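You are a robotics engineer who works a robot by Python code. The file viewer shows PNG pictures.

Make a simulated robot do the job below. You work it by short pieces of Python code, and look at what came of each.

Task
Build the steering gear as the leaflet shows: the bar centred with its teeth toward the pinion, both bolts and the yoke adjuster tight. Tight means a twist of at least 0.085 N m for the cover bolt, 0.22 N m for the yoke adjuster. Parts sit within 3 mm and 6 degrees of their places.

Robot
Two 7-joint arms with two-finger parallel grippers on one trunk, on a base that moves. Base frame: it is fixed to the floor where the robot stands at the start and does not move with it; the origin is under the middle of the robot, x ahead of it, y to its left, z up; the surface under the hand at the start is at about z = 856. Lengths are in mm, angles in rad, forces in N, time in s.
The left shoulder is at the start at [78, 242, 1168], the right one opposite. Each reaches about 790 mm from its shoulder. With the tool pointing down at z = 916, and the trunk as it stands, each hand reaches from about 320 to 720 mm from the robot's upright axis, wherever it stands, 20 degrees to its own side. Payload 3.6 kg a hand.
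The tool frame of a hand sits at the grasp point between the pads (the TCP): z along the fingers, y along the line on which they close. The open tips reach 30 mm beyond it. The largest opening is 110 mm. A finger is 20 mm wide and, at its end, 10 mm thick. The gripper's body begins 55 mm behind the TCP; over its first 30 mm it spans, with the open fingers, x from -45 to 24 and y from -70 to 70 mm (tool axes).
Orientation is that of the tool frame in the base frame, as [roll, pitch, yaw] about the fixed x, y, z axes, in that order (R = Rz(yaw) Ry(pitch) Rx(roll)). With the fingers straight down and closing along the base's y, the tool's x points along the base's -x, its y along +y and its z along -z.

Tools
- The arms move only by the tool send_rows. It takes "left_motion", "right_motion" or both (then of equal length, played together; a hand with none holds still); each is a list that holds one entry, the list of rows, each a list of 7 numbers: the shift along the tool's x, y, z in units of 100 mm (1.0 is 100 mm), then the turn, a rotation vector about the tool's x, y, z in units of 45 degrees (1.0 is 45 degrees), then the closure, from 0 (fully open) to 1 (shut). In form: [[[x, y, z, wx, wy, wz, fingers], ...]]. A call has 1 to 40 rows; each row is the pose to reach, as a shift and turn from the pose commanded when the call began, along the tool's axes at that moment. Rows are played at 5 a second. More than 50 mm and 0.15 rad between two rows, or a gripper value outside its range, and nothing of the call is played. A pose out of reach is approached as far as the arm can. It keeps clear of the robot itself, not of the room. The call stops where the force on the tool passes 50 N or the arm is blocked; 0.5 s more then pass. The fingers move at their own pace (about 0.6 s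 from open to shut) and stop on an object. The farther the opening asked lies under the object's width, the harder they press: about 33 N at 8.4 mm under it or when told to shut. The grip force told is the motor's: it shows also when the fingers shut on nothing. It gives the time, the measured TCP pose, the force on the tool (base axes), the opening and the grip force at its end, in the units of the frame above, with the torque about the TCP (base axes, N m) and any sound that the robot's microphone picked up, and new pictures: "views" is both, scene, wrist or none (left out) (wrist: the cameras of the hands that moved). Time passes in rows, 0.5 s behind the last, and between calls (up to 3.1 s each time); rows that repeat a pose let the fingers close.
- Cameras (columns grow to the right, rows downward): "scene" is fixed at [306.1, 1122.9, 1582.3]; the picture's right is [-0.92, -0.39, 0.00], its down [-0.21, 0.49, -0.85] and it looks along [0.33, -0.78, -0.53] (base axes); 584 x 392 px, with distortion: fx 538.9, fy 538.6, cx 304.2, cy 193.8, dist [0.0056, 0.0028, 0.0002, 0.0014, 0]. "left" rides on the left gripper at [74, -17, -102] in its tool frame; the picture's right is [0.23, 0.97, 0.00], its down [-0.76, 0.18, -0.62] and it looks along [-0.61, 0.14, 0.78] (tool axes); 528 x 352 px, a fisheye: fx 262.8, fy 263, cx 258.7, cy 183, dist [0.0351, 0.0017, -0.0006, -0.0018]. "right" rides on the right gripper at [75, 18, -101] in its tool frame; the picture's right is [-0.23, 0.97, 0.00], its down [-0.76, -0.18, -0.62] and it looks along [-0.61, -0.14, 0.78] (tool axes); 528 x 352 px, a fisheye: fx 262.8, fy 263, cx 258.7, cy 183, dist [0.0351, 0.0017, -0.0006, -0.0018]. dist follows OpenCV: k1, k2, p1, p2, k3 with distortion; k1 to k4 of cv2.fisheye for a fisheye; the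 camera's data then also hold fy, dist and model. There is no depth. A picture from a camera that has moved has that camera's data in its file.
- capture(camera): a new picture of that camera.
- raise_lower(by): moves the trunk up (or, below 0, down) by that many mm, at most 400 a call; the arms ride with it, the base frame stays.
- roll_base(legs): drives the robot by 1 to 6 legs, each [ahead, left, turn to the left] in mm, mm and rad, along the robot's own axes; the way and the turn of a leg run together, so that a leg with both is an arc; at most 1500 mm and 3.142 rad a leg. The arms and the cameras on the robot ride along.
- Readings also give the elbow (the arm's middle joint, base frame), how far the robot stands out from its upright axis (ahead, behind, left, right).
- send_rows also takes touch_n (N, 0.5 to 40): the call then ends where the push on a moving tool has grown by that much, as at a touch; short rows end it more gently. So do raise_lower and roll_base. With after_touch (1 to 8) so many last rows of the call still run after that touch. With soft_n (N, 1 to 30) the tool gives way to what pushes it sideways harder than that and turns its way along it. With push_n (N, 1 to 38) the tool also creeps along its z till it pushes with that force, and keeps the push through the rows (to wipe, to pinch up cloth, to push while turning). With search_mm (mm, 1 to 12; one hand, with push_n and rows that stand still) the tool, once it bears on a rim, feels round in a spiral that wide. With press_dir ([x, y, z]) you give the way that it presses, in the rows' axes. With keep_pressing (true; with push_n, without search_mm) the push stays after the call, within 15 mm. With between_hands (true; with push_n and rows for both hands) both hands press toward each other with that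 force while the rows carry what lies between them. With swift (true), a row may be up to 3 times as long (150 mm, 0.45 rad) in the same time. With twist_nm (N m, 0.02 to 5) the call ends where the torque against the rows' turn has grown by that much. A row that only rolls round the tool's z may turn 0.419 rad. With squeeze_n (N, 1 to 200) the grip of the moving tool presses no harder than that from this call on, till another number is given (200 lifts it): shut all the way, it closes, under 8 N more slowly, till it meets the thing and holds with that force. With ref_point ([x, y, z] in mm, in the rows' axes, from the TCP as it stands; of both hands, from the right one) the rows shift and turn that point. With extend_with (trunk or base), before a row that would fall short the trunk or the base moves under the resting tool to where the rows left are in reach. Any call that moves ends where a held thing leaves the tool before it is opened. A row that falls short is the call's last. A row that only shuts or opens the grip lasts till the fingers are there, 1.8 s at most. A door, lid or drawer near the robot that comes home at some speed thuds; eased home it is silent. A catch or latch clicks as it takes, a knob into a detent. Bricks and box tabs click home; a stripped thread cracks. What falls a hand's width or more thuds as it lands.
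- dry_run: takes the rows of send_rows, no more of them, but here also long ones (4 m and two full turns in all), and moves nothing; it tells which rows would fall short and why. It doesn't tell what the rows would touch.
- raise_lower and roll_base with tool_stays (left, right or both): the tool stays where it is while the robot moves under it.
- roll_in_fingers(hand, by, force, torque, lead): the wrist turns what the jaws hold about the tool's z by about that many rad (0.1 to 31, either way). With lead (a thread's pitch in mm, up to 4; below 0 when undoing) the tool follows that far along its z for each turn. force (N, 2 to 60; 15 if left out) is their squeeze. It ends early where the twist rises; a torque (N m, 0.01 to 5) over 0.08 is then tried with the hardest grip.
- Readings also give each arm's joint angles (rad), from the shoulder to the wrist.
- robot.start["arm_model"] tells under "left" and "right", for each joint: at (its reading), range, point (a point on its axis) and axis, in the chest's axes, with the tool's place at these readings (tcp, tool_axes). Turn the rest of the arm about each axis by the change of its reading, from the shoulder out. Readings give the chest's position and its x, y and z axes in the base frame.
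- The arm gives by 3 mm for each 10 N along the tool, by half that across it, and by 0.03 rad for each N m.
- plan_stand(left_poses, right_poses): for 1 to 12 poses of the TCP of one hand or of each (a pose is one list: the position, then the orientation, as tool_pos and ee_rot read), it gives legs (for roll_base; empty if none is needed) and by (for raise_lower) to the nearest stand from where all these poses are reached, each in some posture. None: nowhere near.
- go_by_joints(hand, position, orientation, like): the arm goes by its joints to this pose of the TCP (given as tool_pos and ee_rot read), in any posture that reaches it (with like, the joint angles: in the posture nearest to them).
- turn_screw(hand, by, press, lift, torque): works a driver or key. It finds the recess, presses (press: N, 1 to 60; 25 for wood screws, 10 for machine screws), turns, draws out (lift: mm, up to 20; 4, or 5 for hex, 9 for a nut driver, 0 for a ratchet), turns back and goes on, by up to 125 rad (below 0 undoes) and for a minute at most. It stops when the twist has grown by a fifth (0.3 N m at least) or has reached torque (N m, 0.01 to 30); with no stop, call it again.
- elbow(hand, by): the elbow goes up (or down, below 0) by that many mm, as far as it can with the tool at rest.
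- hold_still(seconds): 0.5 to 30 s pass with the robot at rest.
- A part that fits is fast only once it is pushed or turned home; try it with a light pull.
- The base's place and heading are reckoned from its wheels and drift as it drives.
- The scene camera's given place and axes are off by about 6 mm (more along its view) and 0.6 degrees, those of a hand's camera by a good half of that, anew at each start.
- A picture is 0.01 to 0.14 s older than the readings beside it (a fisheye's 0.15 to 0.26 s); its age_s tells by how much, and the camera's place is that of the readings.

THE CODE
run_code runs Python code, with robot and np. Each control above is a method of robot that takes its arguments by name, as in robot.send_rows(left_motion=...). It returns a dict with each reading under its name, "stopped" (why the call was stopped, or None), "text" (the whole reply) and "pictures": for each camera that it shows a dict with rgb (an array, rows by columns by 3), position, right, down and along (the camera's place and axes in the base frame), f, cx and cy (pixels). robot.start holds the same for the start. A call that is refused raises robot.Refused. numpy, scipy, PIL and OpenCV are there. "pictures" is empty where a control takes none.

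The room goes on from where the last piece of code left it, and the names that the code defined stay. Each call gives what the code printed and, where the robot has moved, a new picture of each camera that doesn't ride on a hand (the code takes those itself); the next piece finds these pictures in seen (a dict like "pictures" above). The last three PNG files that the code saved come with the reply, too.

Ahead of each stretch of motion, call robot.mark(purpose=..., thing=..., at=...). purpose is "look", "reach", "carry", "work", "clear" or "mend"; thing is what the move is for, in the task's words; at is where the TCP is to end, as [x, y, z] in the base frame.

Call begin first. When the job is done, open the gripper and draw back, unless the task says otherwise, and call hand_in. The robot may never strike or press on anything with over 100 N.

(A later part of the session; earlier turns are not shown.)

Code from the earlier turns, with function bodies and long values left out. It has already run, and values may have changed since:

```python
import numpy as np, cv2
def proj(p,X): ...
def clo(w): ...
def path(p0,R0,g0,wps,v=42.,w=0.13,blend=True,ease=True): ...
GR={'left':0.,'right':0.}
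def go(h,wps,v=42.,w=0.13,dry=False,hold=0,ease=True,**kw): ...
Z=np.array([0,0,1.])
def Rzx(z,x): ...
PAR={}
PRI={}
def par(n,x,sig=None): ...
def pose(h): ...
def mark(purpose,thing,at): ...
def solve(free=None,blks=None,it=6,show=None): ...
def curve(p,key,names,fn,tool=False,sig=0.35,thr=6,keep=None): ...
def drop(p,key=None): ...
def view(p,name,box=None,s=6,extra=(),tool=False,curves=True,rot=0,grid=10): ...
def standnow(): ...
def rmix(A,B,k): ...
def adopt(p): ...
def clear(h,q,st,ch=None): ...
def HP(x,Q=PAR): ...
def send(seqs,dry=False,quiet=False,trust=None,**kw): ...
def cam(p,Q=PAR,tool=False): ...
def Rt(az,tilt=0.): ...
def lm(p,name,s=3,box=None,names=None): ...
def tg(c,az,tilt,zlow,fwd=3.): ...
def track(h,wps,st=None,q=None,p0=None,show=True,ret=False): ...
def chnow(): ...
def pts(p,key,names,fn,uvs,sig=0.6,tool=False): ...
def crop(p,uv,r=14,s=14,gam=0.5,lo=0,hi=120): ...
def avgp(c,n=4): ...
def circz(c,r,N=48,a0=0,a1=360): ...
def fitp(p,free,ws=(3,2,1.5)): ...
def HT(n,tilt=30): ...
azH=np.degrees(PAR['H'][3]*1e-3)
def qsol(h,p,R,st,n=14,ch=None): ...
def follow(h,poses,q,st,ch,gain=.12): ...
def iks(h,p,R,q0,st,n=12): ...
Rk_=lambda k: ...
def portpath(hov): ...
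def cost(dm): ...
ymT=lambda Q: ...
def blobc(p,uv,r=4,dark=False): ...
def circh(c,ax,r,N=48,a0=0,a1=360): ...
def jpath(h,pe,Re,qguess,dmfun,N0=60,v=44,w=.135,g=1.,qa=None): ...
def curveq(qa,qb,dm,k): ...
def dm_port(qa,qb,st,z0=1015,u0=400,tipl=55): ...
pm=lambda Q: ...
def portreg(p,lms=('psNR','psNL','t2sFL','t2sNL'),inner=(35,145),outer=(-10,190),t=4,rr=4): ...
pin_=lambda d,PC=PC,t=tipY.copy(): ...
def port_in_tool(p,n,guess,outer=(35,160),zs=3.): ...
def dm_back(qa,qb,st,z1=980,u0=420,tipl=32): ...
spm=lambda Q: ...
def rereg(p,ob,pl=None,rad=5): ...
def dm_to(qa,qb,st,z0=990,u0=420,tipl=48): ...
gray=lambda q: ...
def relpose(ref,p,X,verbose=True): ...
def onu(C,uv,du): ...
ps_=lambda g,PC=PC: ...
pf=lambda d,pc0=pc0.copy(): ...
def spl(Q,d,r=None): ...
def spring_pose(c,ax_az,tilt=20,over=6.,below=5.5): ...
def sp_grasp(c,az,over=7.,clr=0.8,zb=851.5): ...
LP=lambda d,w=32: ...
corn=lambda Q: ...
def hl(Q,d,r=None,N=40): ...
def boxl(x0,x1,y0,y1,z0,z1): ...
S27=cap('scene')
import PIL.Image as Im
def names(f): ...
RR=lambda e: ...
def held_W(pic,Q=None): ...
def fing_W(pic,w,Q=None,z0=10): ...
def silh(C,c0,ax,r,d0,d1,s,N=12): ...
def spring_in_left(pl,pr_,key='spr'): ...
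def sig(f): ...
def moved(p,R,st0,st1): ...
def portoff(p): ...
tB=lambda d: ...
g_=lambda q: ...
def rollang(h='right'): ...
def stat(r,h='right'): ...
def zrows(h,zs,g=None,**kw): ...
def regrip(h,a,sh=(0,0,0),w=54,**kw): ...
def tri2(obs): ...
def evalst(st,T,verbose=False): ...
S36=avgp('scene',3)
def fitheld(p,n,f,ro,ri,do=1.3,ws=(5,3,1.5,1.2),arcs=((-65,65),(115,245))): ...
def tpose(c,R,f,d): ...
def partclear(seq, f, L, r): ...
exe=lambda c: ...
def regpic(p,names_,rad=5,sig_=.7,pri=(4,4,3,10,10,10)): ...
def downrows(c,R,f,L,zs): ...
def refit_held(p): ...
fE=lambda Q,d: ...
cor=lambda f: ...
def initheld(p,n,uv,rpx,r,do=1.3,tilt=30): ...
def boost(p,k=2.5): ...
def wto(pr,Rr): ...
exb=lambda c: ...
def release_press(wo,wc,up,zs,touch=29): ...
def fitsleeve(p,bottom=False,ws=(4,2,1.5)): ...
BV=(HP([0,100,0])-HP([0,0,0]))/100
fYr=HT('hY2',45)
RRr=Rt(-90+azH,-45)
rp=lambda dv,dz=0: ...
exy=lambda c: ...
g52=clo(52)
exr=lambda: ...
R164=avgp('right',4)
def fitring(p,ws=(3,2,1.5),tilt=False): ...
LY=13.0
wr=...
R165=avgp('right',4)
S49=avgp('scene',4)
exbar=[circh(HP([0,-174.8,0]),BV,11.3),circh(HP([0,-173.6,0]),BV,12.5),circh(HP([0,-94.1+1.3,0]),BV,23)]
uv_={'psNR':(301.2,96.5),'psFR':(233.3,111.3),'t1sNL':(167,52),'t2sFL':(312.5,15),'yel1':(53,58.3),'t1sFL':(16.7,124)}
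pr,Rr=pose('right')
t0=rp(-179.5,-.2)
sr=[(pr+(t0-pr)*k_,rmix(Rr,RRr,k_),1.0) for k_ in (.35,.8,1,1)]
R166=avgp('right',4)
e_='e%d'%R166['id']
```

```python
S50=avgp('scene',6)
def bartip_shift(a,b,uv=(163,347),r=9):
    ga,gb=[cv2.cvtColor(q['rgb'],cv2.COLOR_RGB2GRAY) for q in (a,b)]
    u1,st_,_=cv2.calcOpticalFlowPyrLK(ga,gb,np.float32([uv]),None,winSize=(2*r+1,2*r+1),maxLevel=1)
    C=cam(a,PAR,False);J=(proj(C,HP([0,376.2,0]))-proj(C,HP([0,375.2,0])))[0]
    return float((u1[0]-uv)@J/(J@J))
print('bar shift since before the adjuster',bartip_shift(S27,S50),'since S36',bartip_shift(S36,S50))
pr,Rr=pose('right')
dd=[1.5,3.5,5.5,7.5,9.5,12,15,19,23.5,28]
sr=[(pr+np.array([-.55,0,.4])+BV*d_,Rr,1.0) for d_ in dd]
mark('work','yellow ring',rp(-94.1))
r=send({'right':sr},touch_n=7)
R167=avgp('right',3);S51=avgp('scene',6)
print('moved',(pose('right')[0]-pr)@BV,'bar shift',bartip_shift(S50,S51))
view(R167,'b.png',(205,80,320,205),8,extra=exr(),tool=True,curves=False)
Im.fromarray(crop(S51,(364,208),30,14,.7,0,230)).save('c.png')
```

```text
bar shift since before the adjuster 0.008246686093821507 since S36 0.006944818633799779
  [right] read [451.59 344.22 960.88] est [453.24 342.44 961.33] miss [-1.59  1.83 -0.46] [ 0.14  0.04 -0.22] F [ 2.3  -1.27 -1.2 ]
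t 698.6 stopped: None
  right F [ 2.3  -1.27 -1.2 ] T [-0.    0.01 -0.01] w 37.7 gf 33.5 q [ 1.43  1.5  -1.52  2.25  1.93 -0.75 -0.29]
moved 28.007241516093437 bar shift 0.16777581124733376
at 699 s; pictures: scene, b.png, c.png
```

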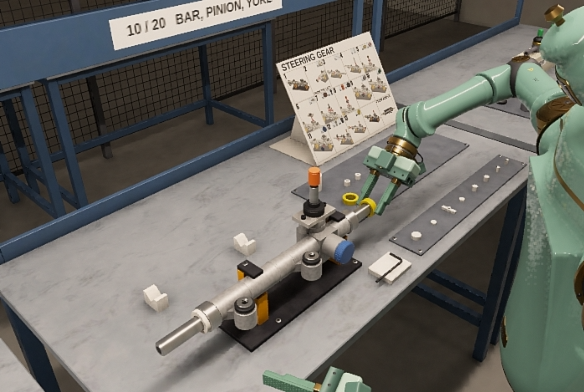

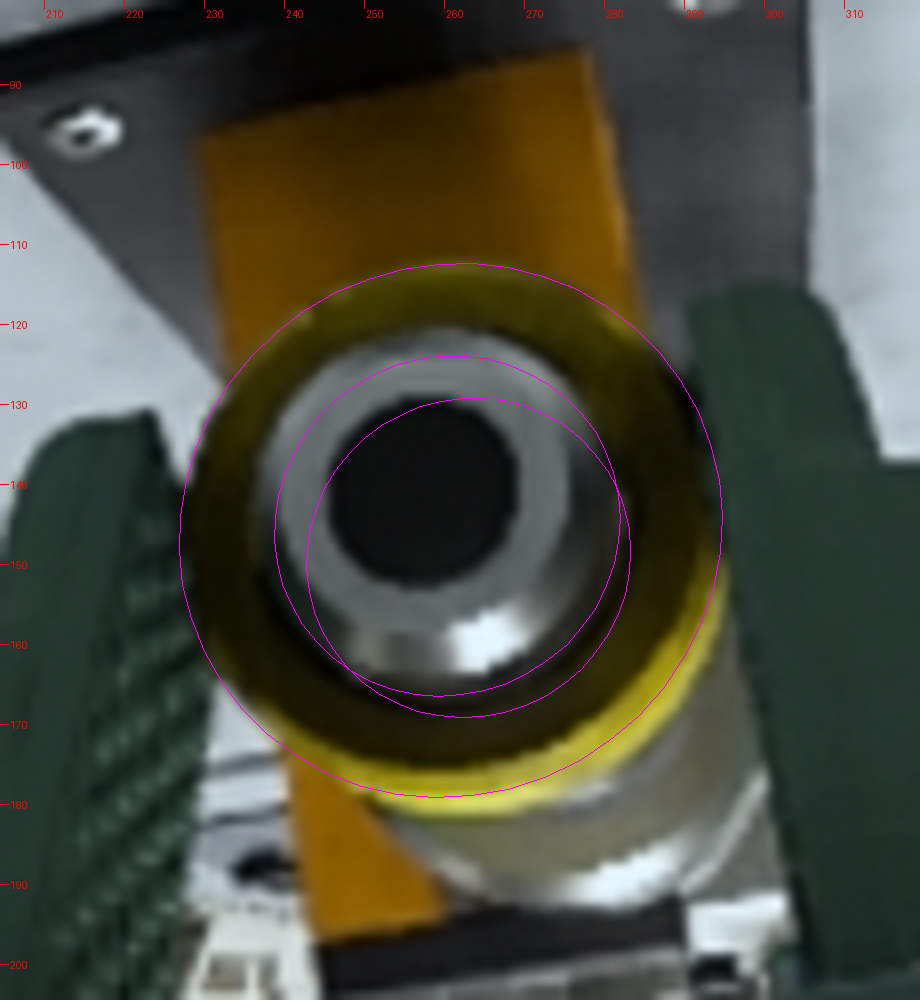

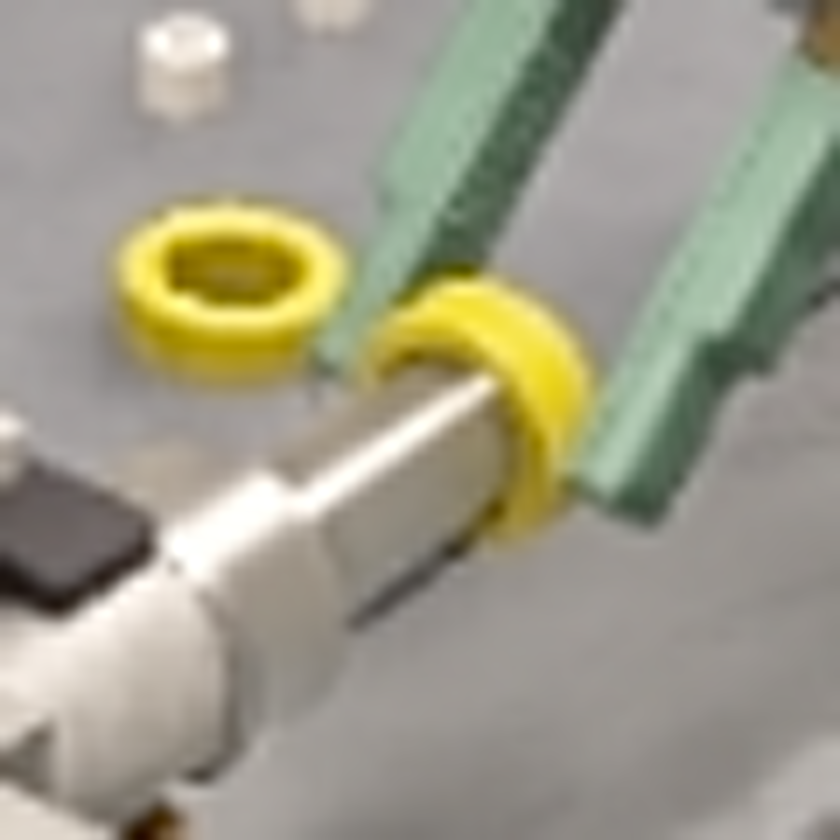

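```python
pr,Rr=pose('right')
dd=[3,7.5,12,16.5,21,25.5,30,34.5,39,43.5,47.5,51,54,56.5,59,61.5,64]
sr=[(pr+np.array([.8+.01*d_,0,-.3])+BV*d_,Rr,1.0) for d_ in dd]
r=send({'right':sr},touch_n=8)
R168=avgp('right',3);S52=avgp('scene',6)
print([l for l in r['text'].split('\n') if 'heard' in l],'moved',(pose('right')[0]-pr)@BV,'bar shift',bartip_shift(S50,S52))
Im.fromarray(R168['rgb']).resize((1056,704),Im.LANCZOS).save('b.png')
Im.fromarray(crop(S52,(356,214),30,14,.7,0,230)).save('c.png')
```

```text
[right] read [452.1  397.49 960.58] est [453.87 397.49 961.03] miss [-2.03 -8.89 -0.44] [-0.2   0.05  0.12] F [-0.88 -4.18 -2.3 ]
t 702.3 stopped: stopped in row 16 (right hand): the force on the tool changed by as much as was asked; the commanded pose now lies on the row's line, as far along as the tool got
  right F [-0.88 -4.18 -2.3 ] T [-0.08  0.02  0.08] w 37.7 gf 32.8 q [ 1.44  1.32 -1.51  2.21  1.76 -0.78 -0.05]
[] moved 55.038267441210984 bar shift 0.07167982728900196
at 702 s; pictures: scene, b.png, c.png
```

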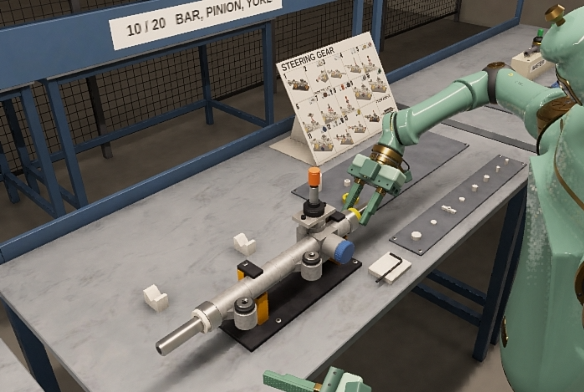

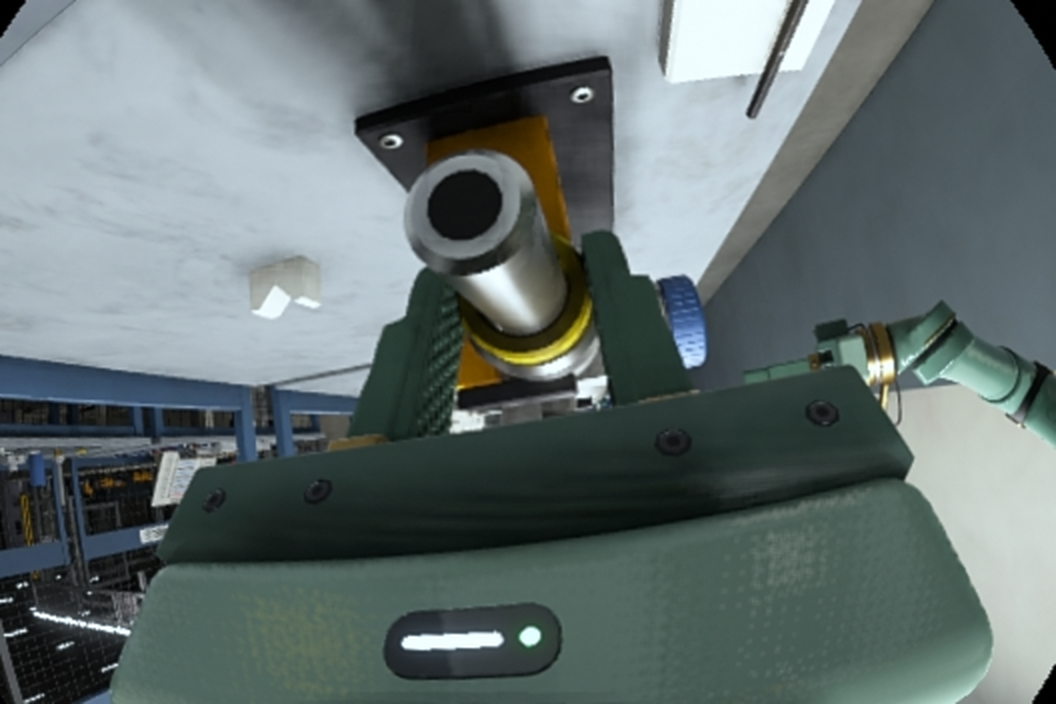

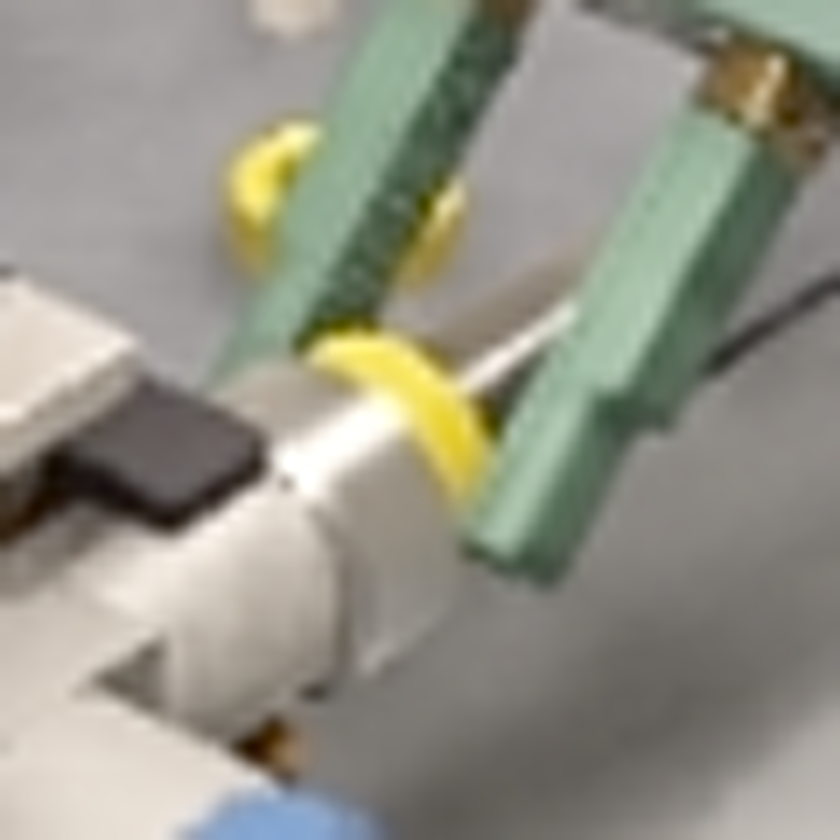

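```python
pr,Rr=pose('right')
sr=[(pr+np.array([0,0,-.6])+BV*d_,Rr,1.0) for d_ in (2,4,6,8,10,12,14,16,18)]
r=send({'right':sr},touch_n=22)
R169=avgp('right',3);S53=avgp('scene',6)
print([l for l in r['text'].split('\n') if 'heard' in l],'moved',(pose('right')[0]-pr)@BV,'bar shift',bartip_shift(S50,S53))
Im.fromarray(np.hstack([cv2.resize(q['rgb'][60:215,190:330],None,fx=5,fy=5,interpolation=cv2.INTER_CUBIC) for q in (R168,R169)])).save('b.png')
Im.fromarray(np.hstack([crop(q,(356,214),22,15,.7,0,230) for q in (S52,S53)])).save('c.png')
```

```text
[right] read [452.02 397.67 960.68] est [453.86 397.78 960.95] miss [ -2.18 -17.76   0.28] [-0.26  0.09  0.16] F [-0.93 -9.97  0.7 ]
t 704.0 stopped: stopped in row 6 (right hand): the force on the tool changed by as much as was asked; the commanded pose now lies on the row's line, as far along as the tool got
  right F [-0.93 -9.97  0.7 ] T [-0.1   0.04  0.3 ] w 37.7 gf 33.3 q [ 1.44  1.32 -1.5   2.21  1.76 -0.78 -0.04]
[] moved 0.2835708927231529 bar shift 0.07884674912266444
at 704 s; pictures: scene, b.png, c.png
```

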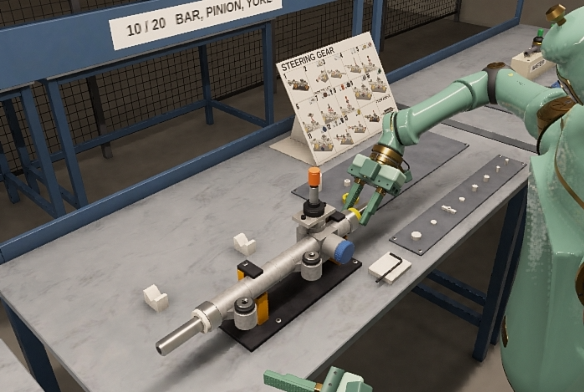

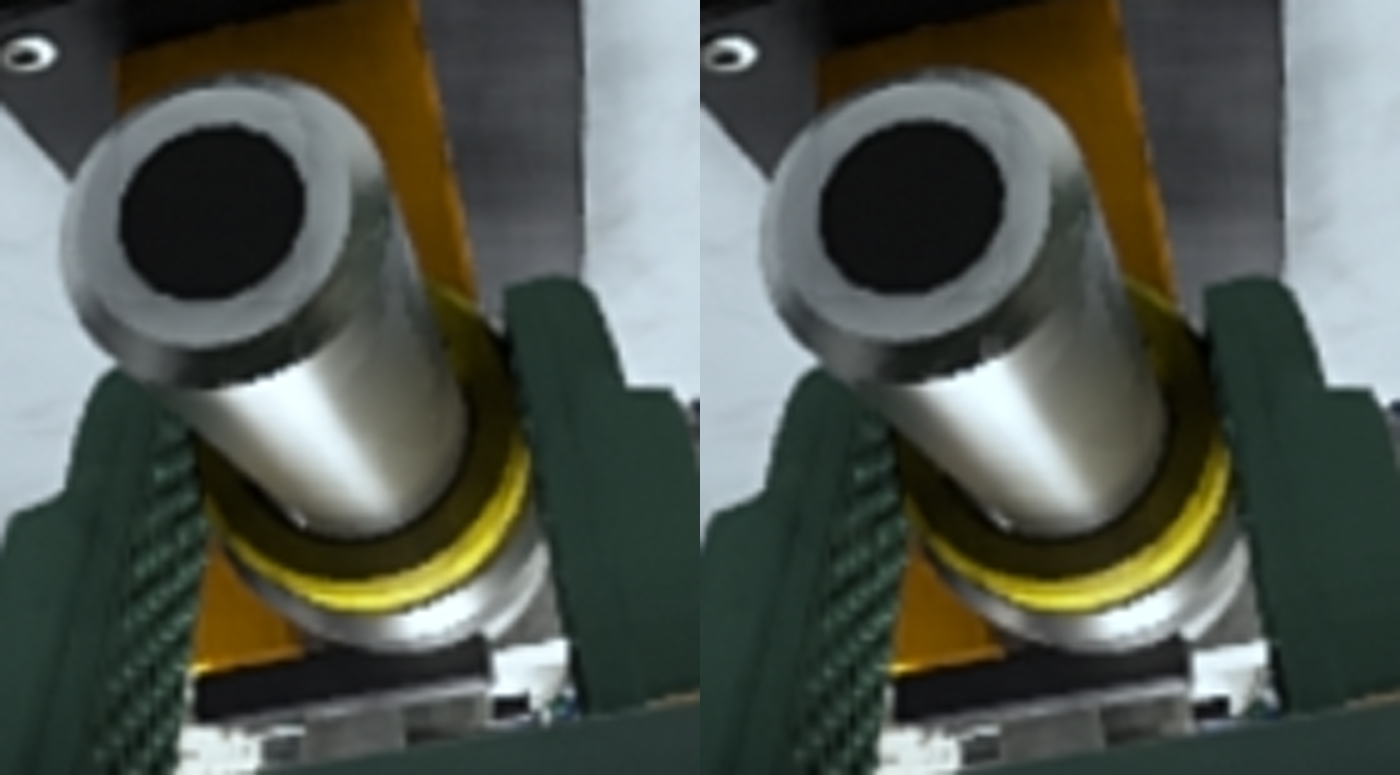

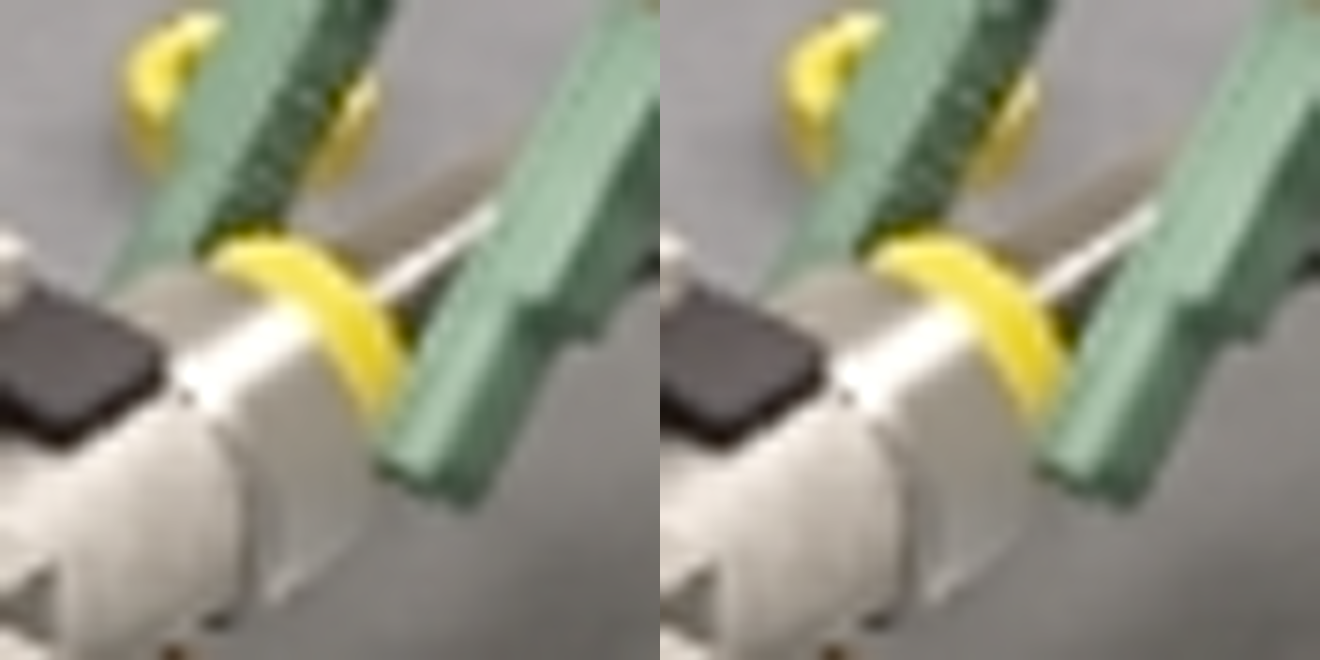

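```python
pr,Rr=pose('right');go_=clo(50);gc=clo(29.5)
sr=[(pr-BV*2.5,Rr,1.0),(pr-BV*2.5,Rr,go_)]+[(pr-BV*d_,Rr,go_) for d_ in (7,11.5,16,19)]+[(pr-BV*19,Rr,gc)]
r=send({'right':sr})
R170=avgp('right',3);S54=avgp('scene',4)
Im.fromarray(cv2.resize(R170['rgb'][60:215,190:330],None,fx=6,fy=6,interpolation=cv2.INTER_CUBIC)).save('b.png')
Im.fromarray(np.hstack([crop(q,(356,214),22,15,.7,0,230) for q in (S53,S54)])).save('c.png')
```

```text
[right] read [451.01 380.03 960.75] est [453.8  378.9  960.93] miss [-3.06  1.35 -0.21] [ 0.02 -0.12 -0.39] F [-0.44  0.05  0.3 ]
t 707.0 stopped: None
  right F [-0.44  0.05  0.3 ] T [ 0.02  0.01 -0.01] w 30.0 gf 0.2 q [ 1.42  1.38 -1.5   2.23  1.79 -0.76 -0.11]
at 707 s; pictures: scene, b.png, c.png
```

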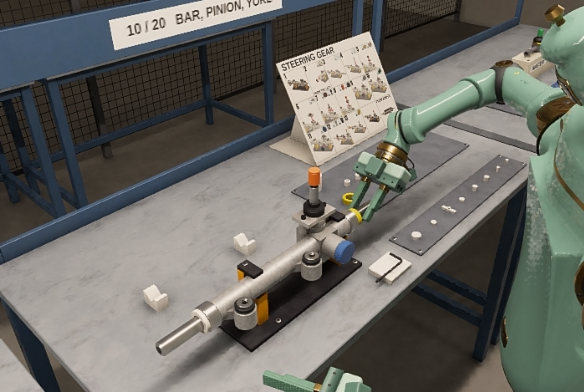

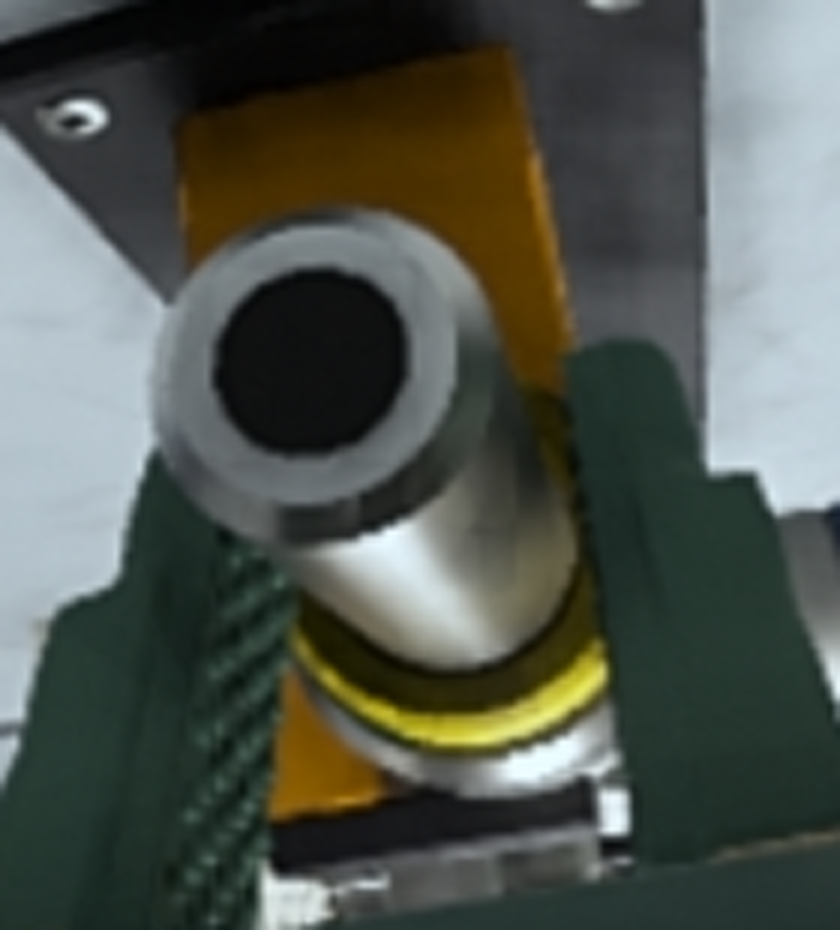

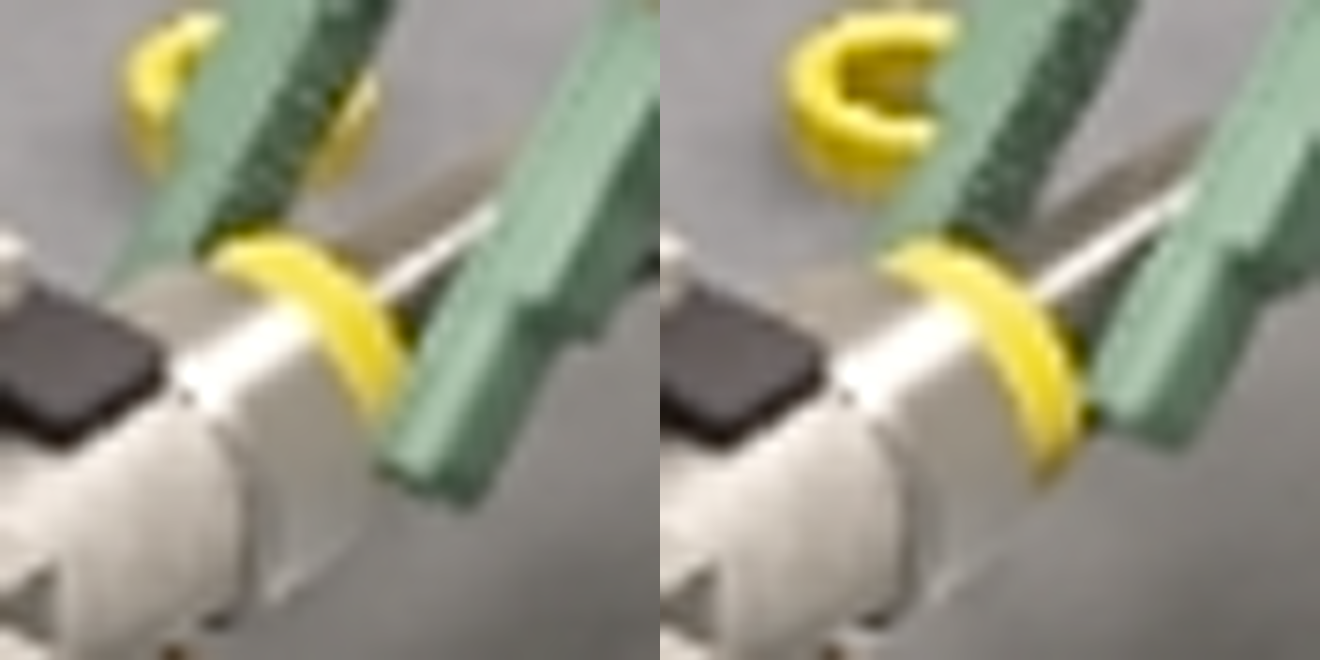

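```python
pr,Rr=pose('right')
sr=[(pr+BV*d_,Rr,gc) for d_ in (3,5.5,8,10,12,14,16,18,20,22,24)]
r=send({'right':sr},touch_n=29)
R171=avgp('right',3);S55=avgp('scene',6)
print([l for l in r['text'].split('\n') if 'heard' in l],'moved',(pose('right')[0]-pr)@BV,'bar shift',bartip_shift(S50,S55))
Im.fromarray(np.hstack([crop(q,(356,214),22,15,.7,0,230) for q in (S54,S55)])).save('c.png')
```

```text
[right] read [452.48 383.79 960.75] est [453.74 383.81 960.93] miss [ -1.62 -19.07  -0.14] [-0.67  0.09  0.14] F [ -0.6  -11.13  -0.6 ]
t 709.2 stopped: stopped in row 9 (right hand): the force on the tool changed by as much as was asked; the commanded pose now lies on the row's line, as far along as the tool got
  right F [ -0.6  -11.13  -0.6 ] T [-0.17  0.01  0.16] w 30.0 gf 0.0 q [ 1.43  1.36 -1.49  2.22  1.79 -0.79 -0.08]
[] moved 4.90091685767873 bar shift 0.07384947953145975
at 709 s; pictures: scene, c.png
```

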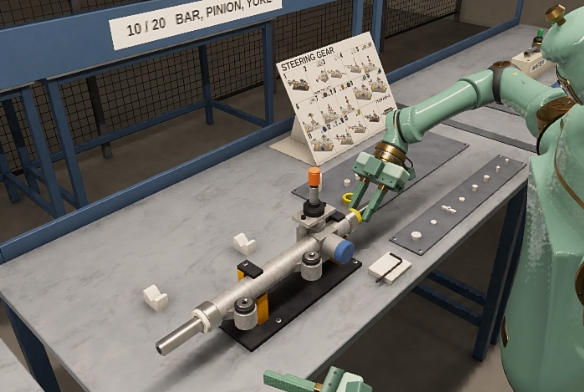

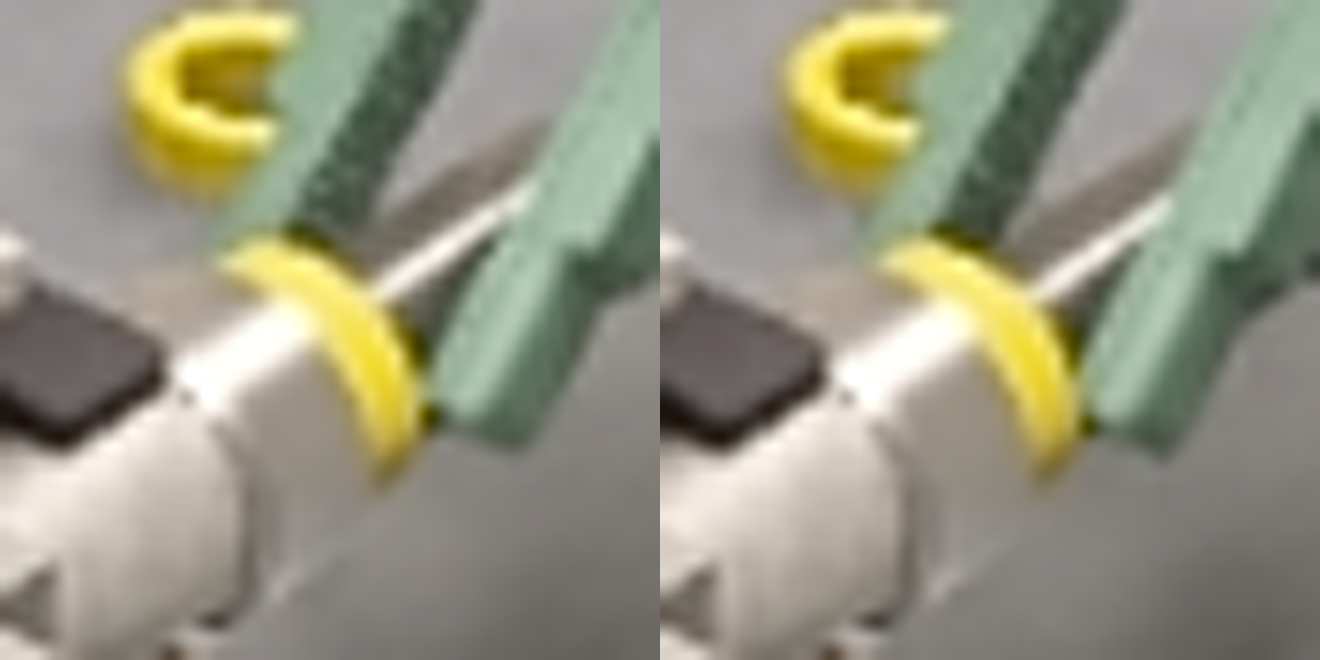

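```python
ch=chnow();pr,Rr=pose('right')
RLr=Rt(90+azH,-45)
lp=lambda dv,dz=0:tpose(HP([0,dv,dz]),RLr,fYr,LY)
for azp in (10,25):
    gy1,Ry1=tg(PAR['yel1'],azp,45,857.8,.3);hy1=gy1+Z*48
    wr=[(pr-BV*8+Z*4,Rr,clo(40)),(pr-BV*35+Z*45,Rt(-82,-35),g52),(np.array([515,280,1005.]),Rt(-35,5),g52),(hy1,Ry1,g52)]
    q3=track('right',[(w_[0],w_[1],0) for w_ in wr]+[(gy1,Ry1,0)])
    sr=path(pr,Rr,GR['right'],wr,v=40);print(partclear(sr,fE,0,5))
for st_ in ([-50,780,30],[-50,850,30],[-50,850,15],[-50,920,15]):
    st_=np.array(st_,float);s_=[x for x in qsol('right',lp(392),RLr,st_,20)]
    print(st_,[(round(x[0],2),x[1].round(2).tolist(),x[2].round().tolist()) for x in s_ if x[1][5]<0][:2])
```

```text
[454. 376. 965.] margin (0.29, 4, 0.0) q [ 1.34  1.4  -1.4   2.22  1.84 -0.8  -0.14] elbow [ 368.  -31. 1141.] (32, 'palm', 'bar')
[ 454.  349. 1006.] margin (0.29, 4, 0.0) q [ 1.26  1.39 -1.08  2.2   2.12 -1.28 -0.09] elbow [ 370.  -30. 1142.] (50, 'palm', 'bar')
[ 515.  280. 1005.] margin (0.35, 4, 0.0) q [ 1.75  1.21 -1.5   2.02  2.23 -2.07 -0.49] elbow [ 409.   16. 1171.] (88, 'palm', 'bar')
[566. 264. 934.] margin (0.24, 4, 0.0) q [ 0.63  1.33 -0.74  2.27  0.92 -1.52 -1.35] elbow [ 352.  -36. 1093.] (37, 'palm', 'bar')
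[566. 264. 886.] margin (0.27, 4, 0.0) q [ 0.55  1.27 -0.8   2.2   0.75 -1.42 -1.34] elbow [ 349.  -31. 1072.] (28, 'palm', 'bar')
[(-6, 2), (16, 2), (22, 2), (18, 2), (20, 2), (26, 2), (36, 2), (47, 2), (60, 2), (68, 2), (76, 2), (79, 2), (82, 2), (84, 2), (76, 2), (66, 2), (56, 2), (47, 2), (42, 2), (40, 2)]
[454. 376. 965.] margin (0.29, 4, 0.0) q [ 1.34  1.4  -1.4   2.22  1.84 -0.8  -0.14] elbow [ 368.  -31. 1141.] (32, 'palm', 'bar')
[ 454.  349. 1006.] margin (0.29, 4, 0.0) q [ 1.26  1.39 -1.08  2.2   2.12 -1.28 -0.09] elbow [ 370.  -30. 1142.] (50, 'palm', 'bar')
[ 515.  280. 1005.] margin (0.35, 4, 0.0) q [ 1.75  1.21 -1.5   2.02  2.23 -2.07 -0.49] elbow [ 409.   16. 1171.] (88, 'palm', 'bar')
[567. 261. 934.] margin (0.25, 4, 0.0) q [ 0.6   1.49 -0.77  2.25  0.87 -1.08 -1.69] elbow [ 338.  -57. 1134.] (44, 'palm', 'bar')
[567. 261. 886.] margin (0.3, 4, 0.0) q [ 0.57  1.42 -0.87  2.17  0.69 -1.01 -1.64] elbow [ 341.  -50. 1111.] (36, 'palm', 'bar')
[(-6, 2), (15, 2), (22, 2), (18, 2), (20, 2), (25, 2), (34, 2), (45, 2), (58, 2), (67, 2), (75, 2), (77, 2), (80, 2), (82, 2), (83, 2), (76, 2), (68, 2), (60, 2), (54, 2), (50, 2), (48, 2), (48, 2)]
[-50. 780.  30.] []
[-50. 850.  30.] [(np.float64(0.0), [1.9, 0.16, -2.09, 1.32, 2.86, -2.51, -2.16], [418.0, 813.0, 1205.0]), (np.float64(0.0), [1.9, 0.16, -2.09, 1.32, 2.86, -2.51, -2.16], [418.0, 813.0, 1205.0])]
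[-50. 850.  15.] []
[-50. 920.  15.] [(np.float64(0.01), [1.81, 0.01, -1.94, 1.24, 2.86, -2.76, -2.09], [383.0, 810.0, 1180.0]), (np.float64(0.0), [1.8, 0.01, -1.93, 1.24, 2.86, -2.77, -2.07], [383.0, 810.0, 1179.0])]
at 709 s; pictures: none, as the robot has not moved
```

```python
UH=np.cross(BV,Z)
def leftR(t,phi):
    t=np.radians(t);f_=np.radians(phi);a_=-BV;e_=-Z*np.cos(f_)+UH*np.sin(f_)
    return Rzx(a_*np.cos(t)+e_*np.sin(t),e_*np.cos(t)-a_*np.sin(t))
def lpose(dv,t,phi):
    R=leftR(t,phi);return HP([0,dv,0])-(-BV)*1.5-R@[-9.8,0,29.8],R
res=[]
for t in (45,60):
  for phi in (0,25,45):
    for st_ in ([-50,800,30],[-50,900,20],[-50,900,0],[-50,1000,0],[-50,1050,-20],[-50,1150,-20],[-120,1100,-10]):
        st_=np.array(st_,float)
        p0,R0=moved(np.array([530,250,1030.]),Rt(15,15),standnow(),st_)
        q0=iks('right',p0,R0,[1.5,1.3,-1.3,2.1,2.0,-2.0,-1.1],st_)[0]
        pa,Ra=lpose(395,t,phi);pb,_=lpose(302,t,phi)
        seq=[(s[0],s[1]) for s in path(p0,R0,0,[(pa+[0,20,40],Ra,0),(pa,Ra,0)],45,.15,ease=False)]+[(pa,Ra)]*3
        m,e,j,qs=follow('right',seq,q0,st_,ch)
        m2,e2,j2,qs2=follow('right',[(pa+(pb-pa)*k,Ra) for k in np.linspace(0,1,5)],qs[-1][0],st_,ch)
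        res.append((round(min(m,m2),2),round(max(e,e2),3),t,phi,st_.tolist(),qs[-1][0].round(2).tolist(),clear('right',qs2[-1][0],st_,ch)[0]))
for x in sorted(res,key=lambda x:-x[0])[:14]: print(x)
```

```text
(np.float64(0.37), np.float64(0.0), 60, 25, [-50.0, 900.0, 20.0], [1.91, 0.21, -1.94, 1.75, 2.3, -2.33, -1.91], (42, 'palm', 'bar'))
(np.float64(0.36), np.float64(0.0), 60, 45, [-50.0, 800.0, 30.0], [1.95, 0.02, -2.11, 1.64, 2.31, -2.39, -1.54], (42, 'palm', 'bar'))
(np.float64(0.35), np.float64(0.0), 60, 25, [-50.0, 1000.0, 0.0], [1.83, 0.09, -1.84, 1.69, 2.11, -2.33, -2.16], (42, 'palm', 'bar'))
(np.float64(0.35), np.float64(0.0), 60, 45, [-120.0, 1100.0, -10.0], [1.63, 0.17, -1.74, 1.65, 1.42, -2.23, -2.41], (42, 'palm', 'bar'))
(np.float64(0.34), np.float64(0.0), 60, 25, [-50.0, 800.0, 30.0], [1.89, 0.15, -1.95, 1.54, 2.4, -2.35, -1.87], (42, 'palm', 'bar'))
(np.float64(0.34), np.float64(0.0), 60, 45, [-50.0, 900.0, 20.0], [1.96, 0.09, -2.11, 1.86, 2.19, -2.37, -1.54], (42, 'palm', 'bar'))
(np.float64(0.32), np.float64(0.0), 45, 45, [-120.0, 1100.0, -10.0], [1.69, -0.03, -1.91, 1.39, 1.68, -2.41, -2.2], (23, 'palm', 'bar'))
(np.float64(0.31), np.float64(0.0), 45, 45, [-50.0, 1150.0, -20.0], [1.76, -0.05, -1.98, 1.63, 1.72, -2.42, -2.1], (23, 'palm', 'bar'))
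(np.float64(0.3), np.float64(0.0), 60, 45, [-50.0, 1000.0, 0.0], [1.87, 0.03, -2.0, 1.84, 1.93, -2.37, -1.79], (42, 'palm', 'bar'))
(np.float64(0.29), np.float64(0.0), 60, 45, [-50.0, 1150.0, -20.0], [1.65, 0.17, -1.79, 1.84, 1.42, -2.24, -2.36], (42, 'palm', 'bar'))
(np.float64(0.28), np.float64(0.0), 45, 25, [-50.0, 1150.0, -20.0], [1.75, -0.08, -1.88, 1.46, 1.92, -2.42, -2.45], (23, 'palm', 'bar'))
(np.float64(0.28), np.float64(0.0), 45, 25, [-120.0, 1100.0, -10.0], [1.68, -0.07, -1.81, 1.19, 1.86, -2.44, -2.55], (23, 'palm', 'bar'))
(np.float64(0.28), np.float64(0.0), 60, 0, [-50.0, 1000.0, 0.0], [1.79, 0.04, -1.77, 1.36, 2.45, -2.42, -2.51], (42, 'palm', 'bar'))
(np.float64(0.25), np.float64(0.0), 45, 45, [-50.0, 900.0, 20.0], [1.98, -0.09, -2.25, 1.59, 2.47, -2.43, -1.55], (23, 'palm', 'bar'))
at 709 s; pictures: none, as the robot has not moved
```

```python
TL_=57
for azp in (25,40,55):
    gy1,Ry1=tg(PAR['yel1'],azp,TL_,858.0,-1.5);hy1=gy1+Z*48
    wr=[(pr-BV*8+Z*4,Rr,clo(40)),(pr-BV*35+Z*45,Rt(-82,-35),g52),(np.array([520,270,1005.]),Rt(-30,5),g52),(hy1,Ry1,g52)]
    q3=track('right',[(w_[0],w_[1],0) for w_ in wr]+[(gy1,Ry1,0)],show=False)
    print(azp,track('right',[(w_[0],w_[1],0) for w_ in wr]+[(gy1,Ry1,0)],show=False,ret=True),q3,clear('right',q3,standnow(),ch))
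    sr=path(pr,Rr,GR['right'],wr+[(gy1,Ry1,g52)],v=40);print([x[0] for x in partclear(sr,fE,0,5)])
    rr=go('right',wr+[(gy1,Ry1,g52)],v=44,dry=True)
```

```text
25 [(0.29, 4, 0.0), (0.29, 4, 0.0), (0.35, 4, 0.0), (0.18, 4, 0.0), (0.27, 4, 0.0)] [ 0.41  1.43 -0.86  2.2   0.19 -0.94 -1.32] [(37, 'palm', 'bar'), (37, 'palm', 'bench')]
[-6, 15, 22, 19, 20, 27, 37, 49, 61, 69, 78, 83, 85, 87, 87, 77, 67, 58, 50, 44, 41, 40, 38, 41]
every row is in reach
40 [(0.29, 4, 0.0), (0.29, 4, 0.0), (0.35, 4, 0.0), (0.21, 4, 0.0), (0.36, 4, 0.0)] [ 0.47  1.53 -0.94  2.1  -0.01 -0.49 -1.45] [(37, 'palm', 'bench'), (41, 'wrist', 'bench')]
[-6, 16, 21, 19, 21, 28, 39, 51, 62, 71, 80, 83, 85, 86, 87, 81, 74, 67, 61, 58, 57, 58, 61, 60, 62]
every row is in reach
55 [(0.29, 4, 0.0), (0.29, 4, 0.0), (0.35, 4, 0.0), (0.26, 4, 0.0), (0.51, 4, 0.0)] [ 0.31  1.56 -0.77  1.96  0.11 -0.05 -1.91] [(37, 'palm', 'bench'), (41, 'wrist', 'bench')]
[-6, 15, 22, 19, 21, 27, 38, 50, 61, 70, 79, 83, 84, 85, 86, 87, 83, 78, 74, 71, 70, 71, 74, 79, 84, 84, 86]
every row is in reach
at 709 s; pictures: scene
```

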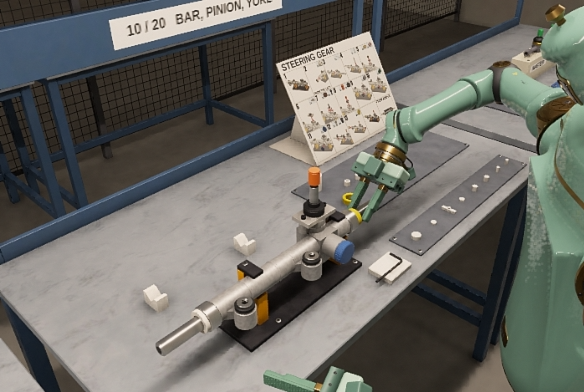

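```python
gy1,Ry1=tg(PAR['yel1'],22,TL_,858.0,-1.5);hy1=gy1+Z*44
wr=[(pr-BV*8+Z*4,Rr,clo(40)),(pr-BV*35+Z*45,Rt(-82,-35),g52),(np.array([525,265,1000.]),Rt(-30,5),g52),(hy1,Ry1,g52)]
mark('reach','yellow ring',gy1)
r=go('right',wr,v=44,hold=1)
R172=avgp('right',4);S56=avgp('scene',6)
lm(R172,'a.png',2,names=['t1sFL','t1sNL','yel1','pegC','pegD','hold2','pegA'])
view(R172,'b.png',(225,125,320,215),9,extra=exy(PAR['yel1'][:3]),curves=False)
print(bartip_shift(S50,S56))
```

```text
[right] read [559.78 262.09 926.01] est [562.06 260.58 926.32] miss [-3.2   2.26 -0.45] [ 0.05  0.22 -0.28] F [-0.4  -0.36 -0.1 ]
t 714.3 stopped: None
  right F [-0.4  -0.36 -0.1 ] T [ 0.02  0.02 -0.02] w 51.5 gf 0.2 q [ 1.18  1.49 -1.54  2.31  0.36 -1.1  -1.24]
0.06458886185021347
at 714 s; pictures: scene, a.png, b.png
```

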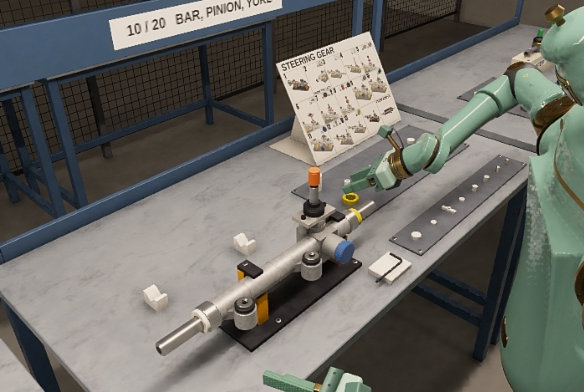

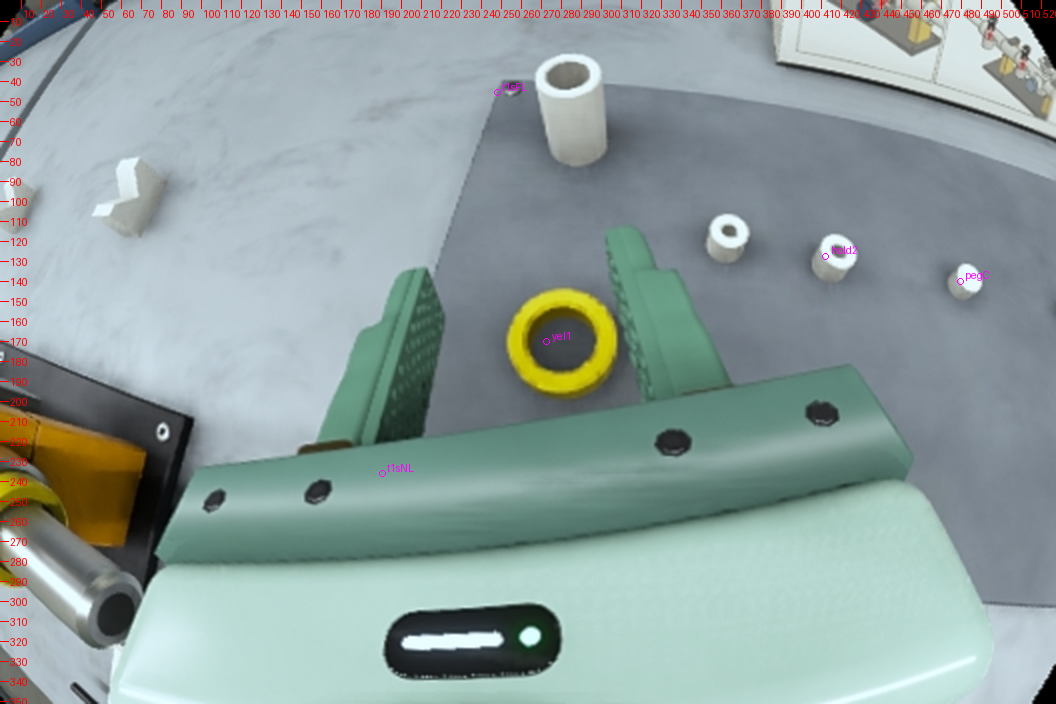

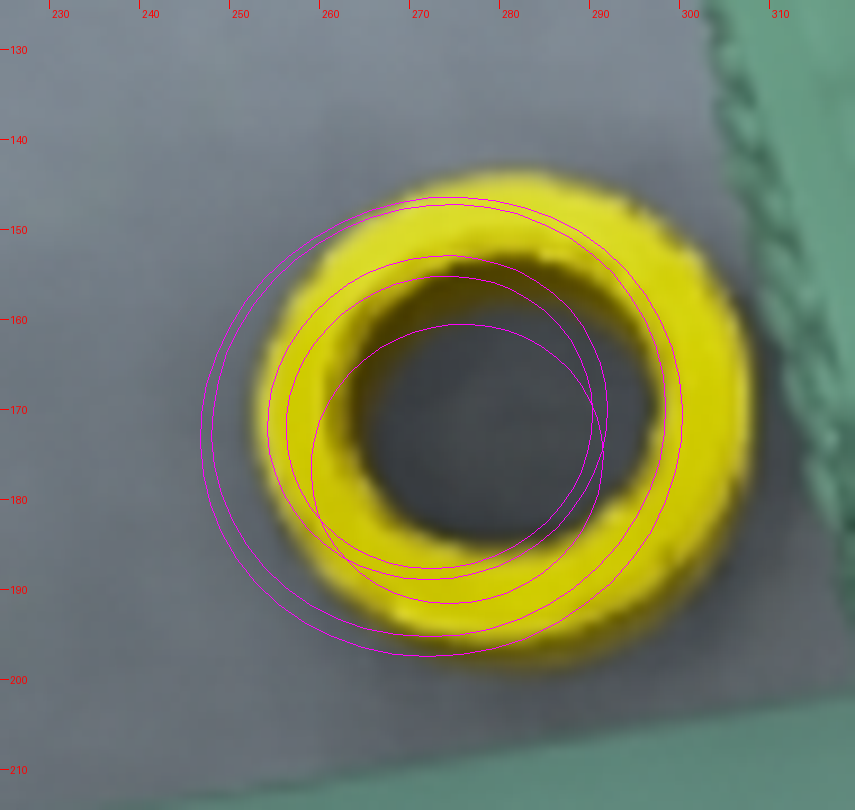

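```python
e_='e%d'%R172['id'];PRI[e_][1][:]=[6,6,4,10,10,10]
uv_={'t1sFL':(256.3,44),'hold2':(418.3,124.7),'pegC':(483.7,137.7),'psFR':blobc(R172,(81.3,215.7),6),'yel1':(280.3,168.3)}
pts(R172,'reg',[],lambda Q,ns=list(uv_):[Q[n_][:3] for n_ in ns],list(uv_.values()),.8);solve([e_]);print(PAR[e_],(np.array(list(uv_.values()))-proj(cam(R172,PAR,False),np.array([PAR[n_][:3] for n_ in uv_]))).round(1).tolist())
par('yl1',PAR['yel1'][:3].copy(),[2,2,.5])
curve(R172,'yo',['yl1'],lambda Q,C:circz(Q['yl1']-Z*1.3,20.02,30,-70,110))
curve(R172,'yi',['yl1'],lambda Q,C:circz(Q['yl1']-Z*1.3,12.95,16,170,290))
curve(R172,'yb',['yl1'],lambda Q,C:circz(Q['yl1']-Z*11.7,12.95,16,-10,110))
fitp(R172,['yl1',e_],ws=(2,1.5))
view(R172,'b.png',(245,135,318,205),10)
adopt(R172)
gy1,Ry1=tg(PAR['yl1'],22,TL_,858.5,-1.5)
pr,Rr=pose('right');print(gy1-pr)
sr=path(pr,Rr,GR['right'],[(gy1+Z*16,Ry1,g52),(gy1,Ry1,g52)],v=12);sr+=[sr[-1]]
r=send({'right':sr})
R173=avgp('right',4)
par('hY1',np.r_[Ry1.T@(PAR['yl1']-gy1),0,0],[2,2,2,.01,.01]);fYl=HT('hY1',TL_);print(PAR['hY1'])
exl=lambda:[fYl(PAR,1.3,20),fYl(PAR,1.3,12.95),fYl(PAR,11.7,12.95)]
view(R173,'a.png',(210,95,320,195),8,extra=exl(),tool=True,curves=False)
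```

```text
[-3.59  5.75 -1.06 -2.81 -9.37 -2.18] [[2.8, -0.3], [-0.4, -0.7], [-0.6, -0.5], [-0.9, 0.8], [-0.8, 0.8]]
{'yl1': array([579.13, 267.33, 868.31]), 'e759': array([-3.47,  5.78, -1.27, -3.2 , -9.17, -2.18])}
[  3.71  -5.83 -42.1 ]
  [right] read [563.14 257.72 883.7 ] est [562.38 260.25 883.02] miss [ 0.74 -2.83  0.76] [ 0.43  0.47 -0.07] F [-0.57  0.1  -0.3 ]
t 715.7 stopped: None
  right F [-0.57  0.1  -0.3 ] T [-0.01 -0.03  0.03] w 51.5 gf 0.1 q [ 1.09  1.44 -1.58  2.21  0.19 -1.03 -1.14]
[-2.39  0.   23.2   0.    0.  ]
at 716 s; pictures: scene, b.png, a.png
```

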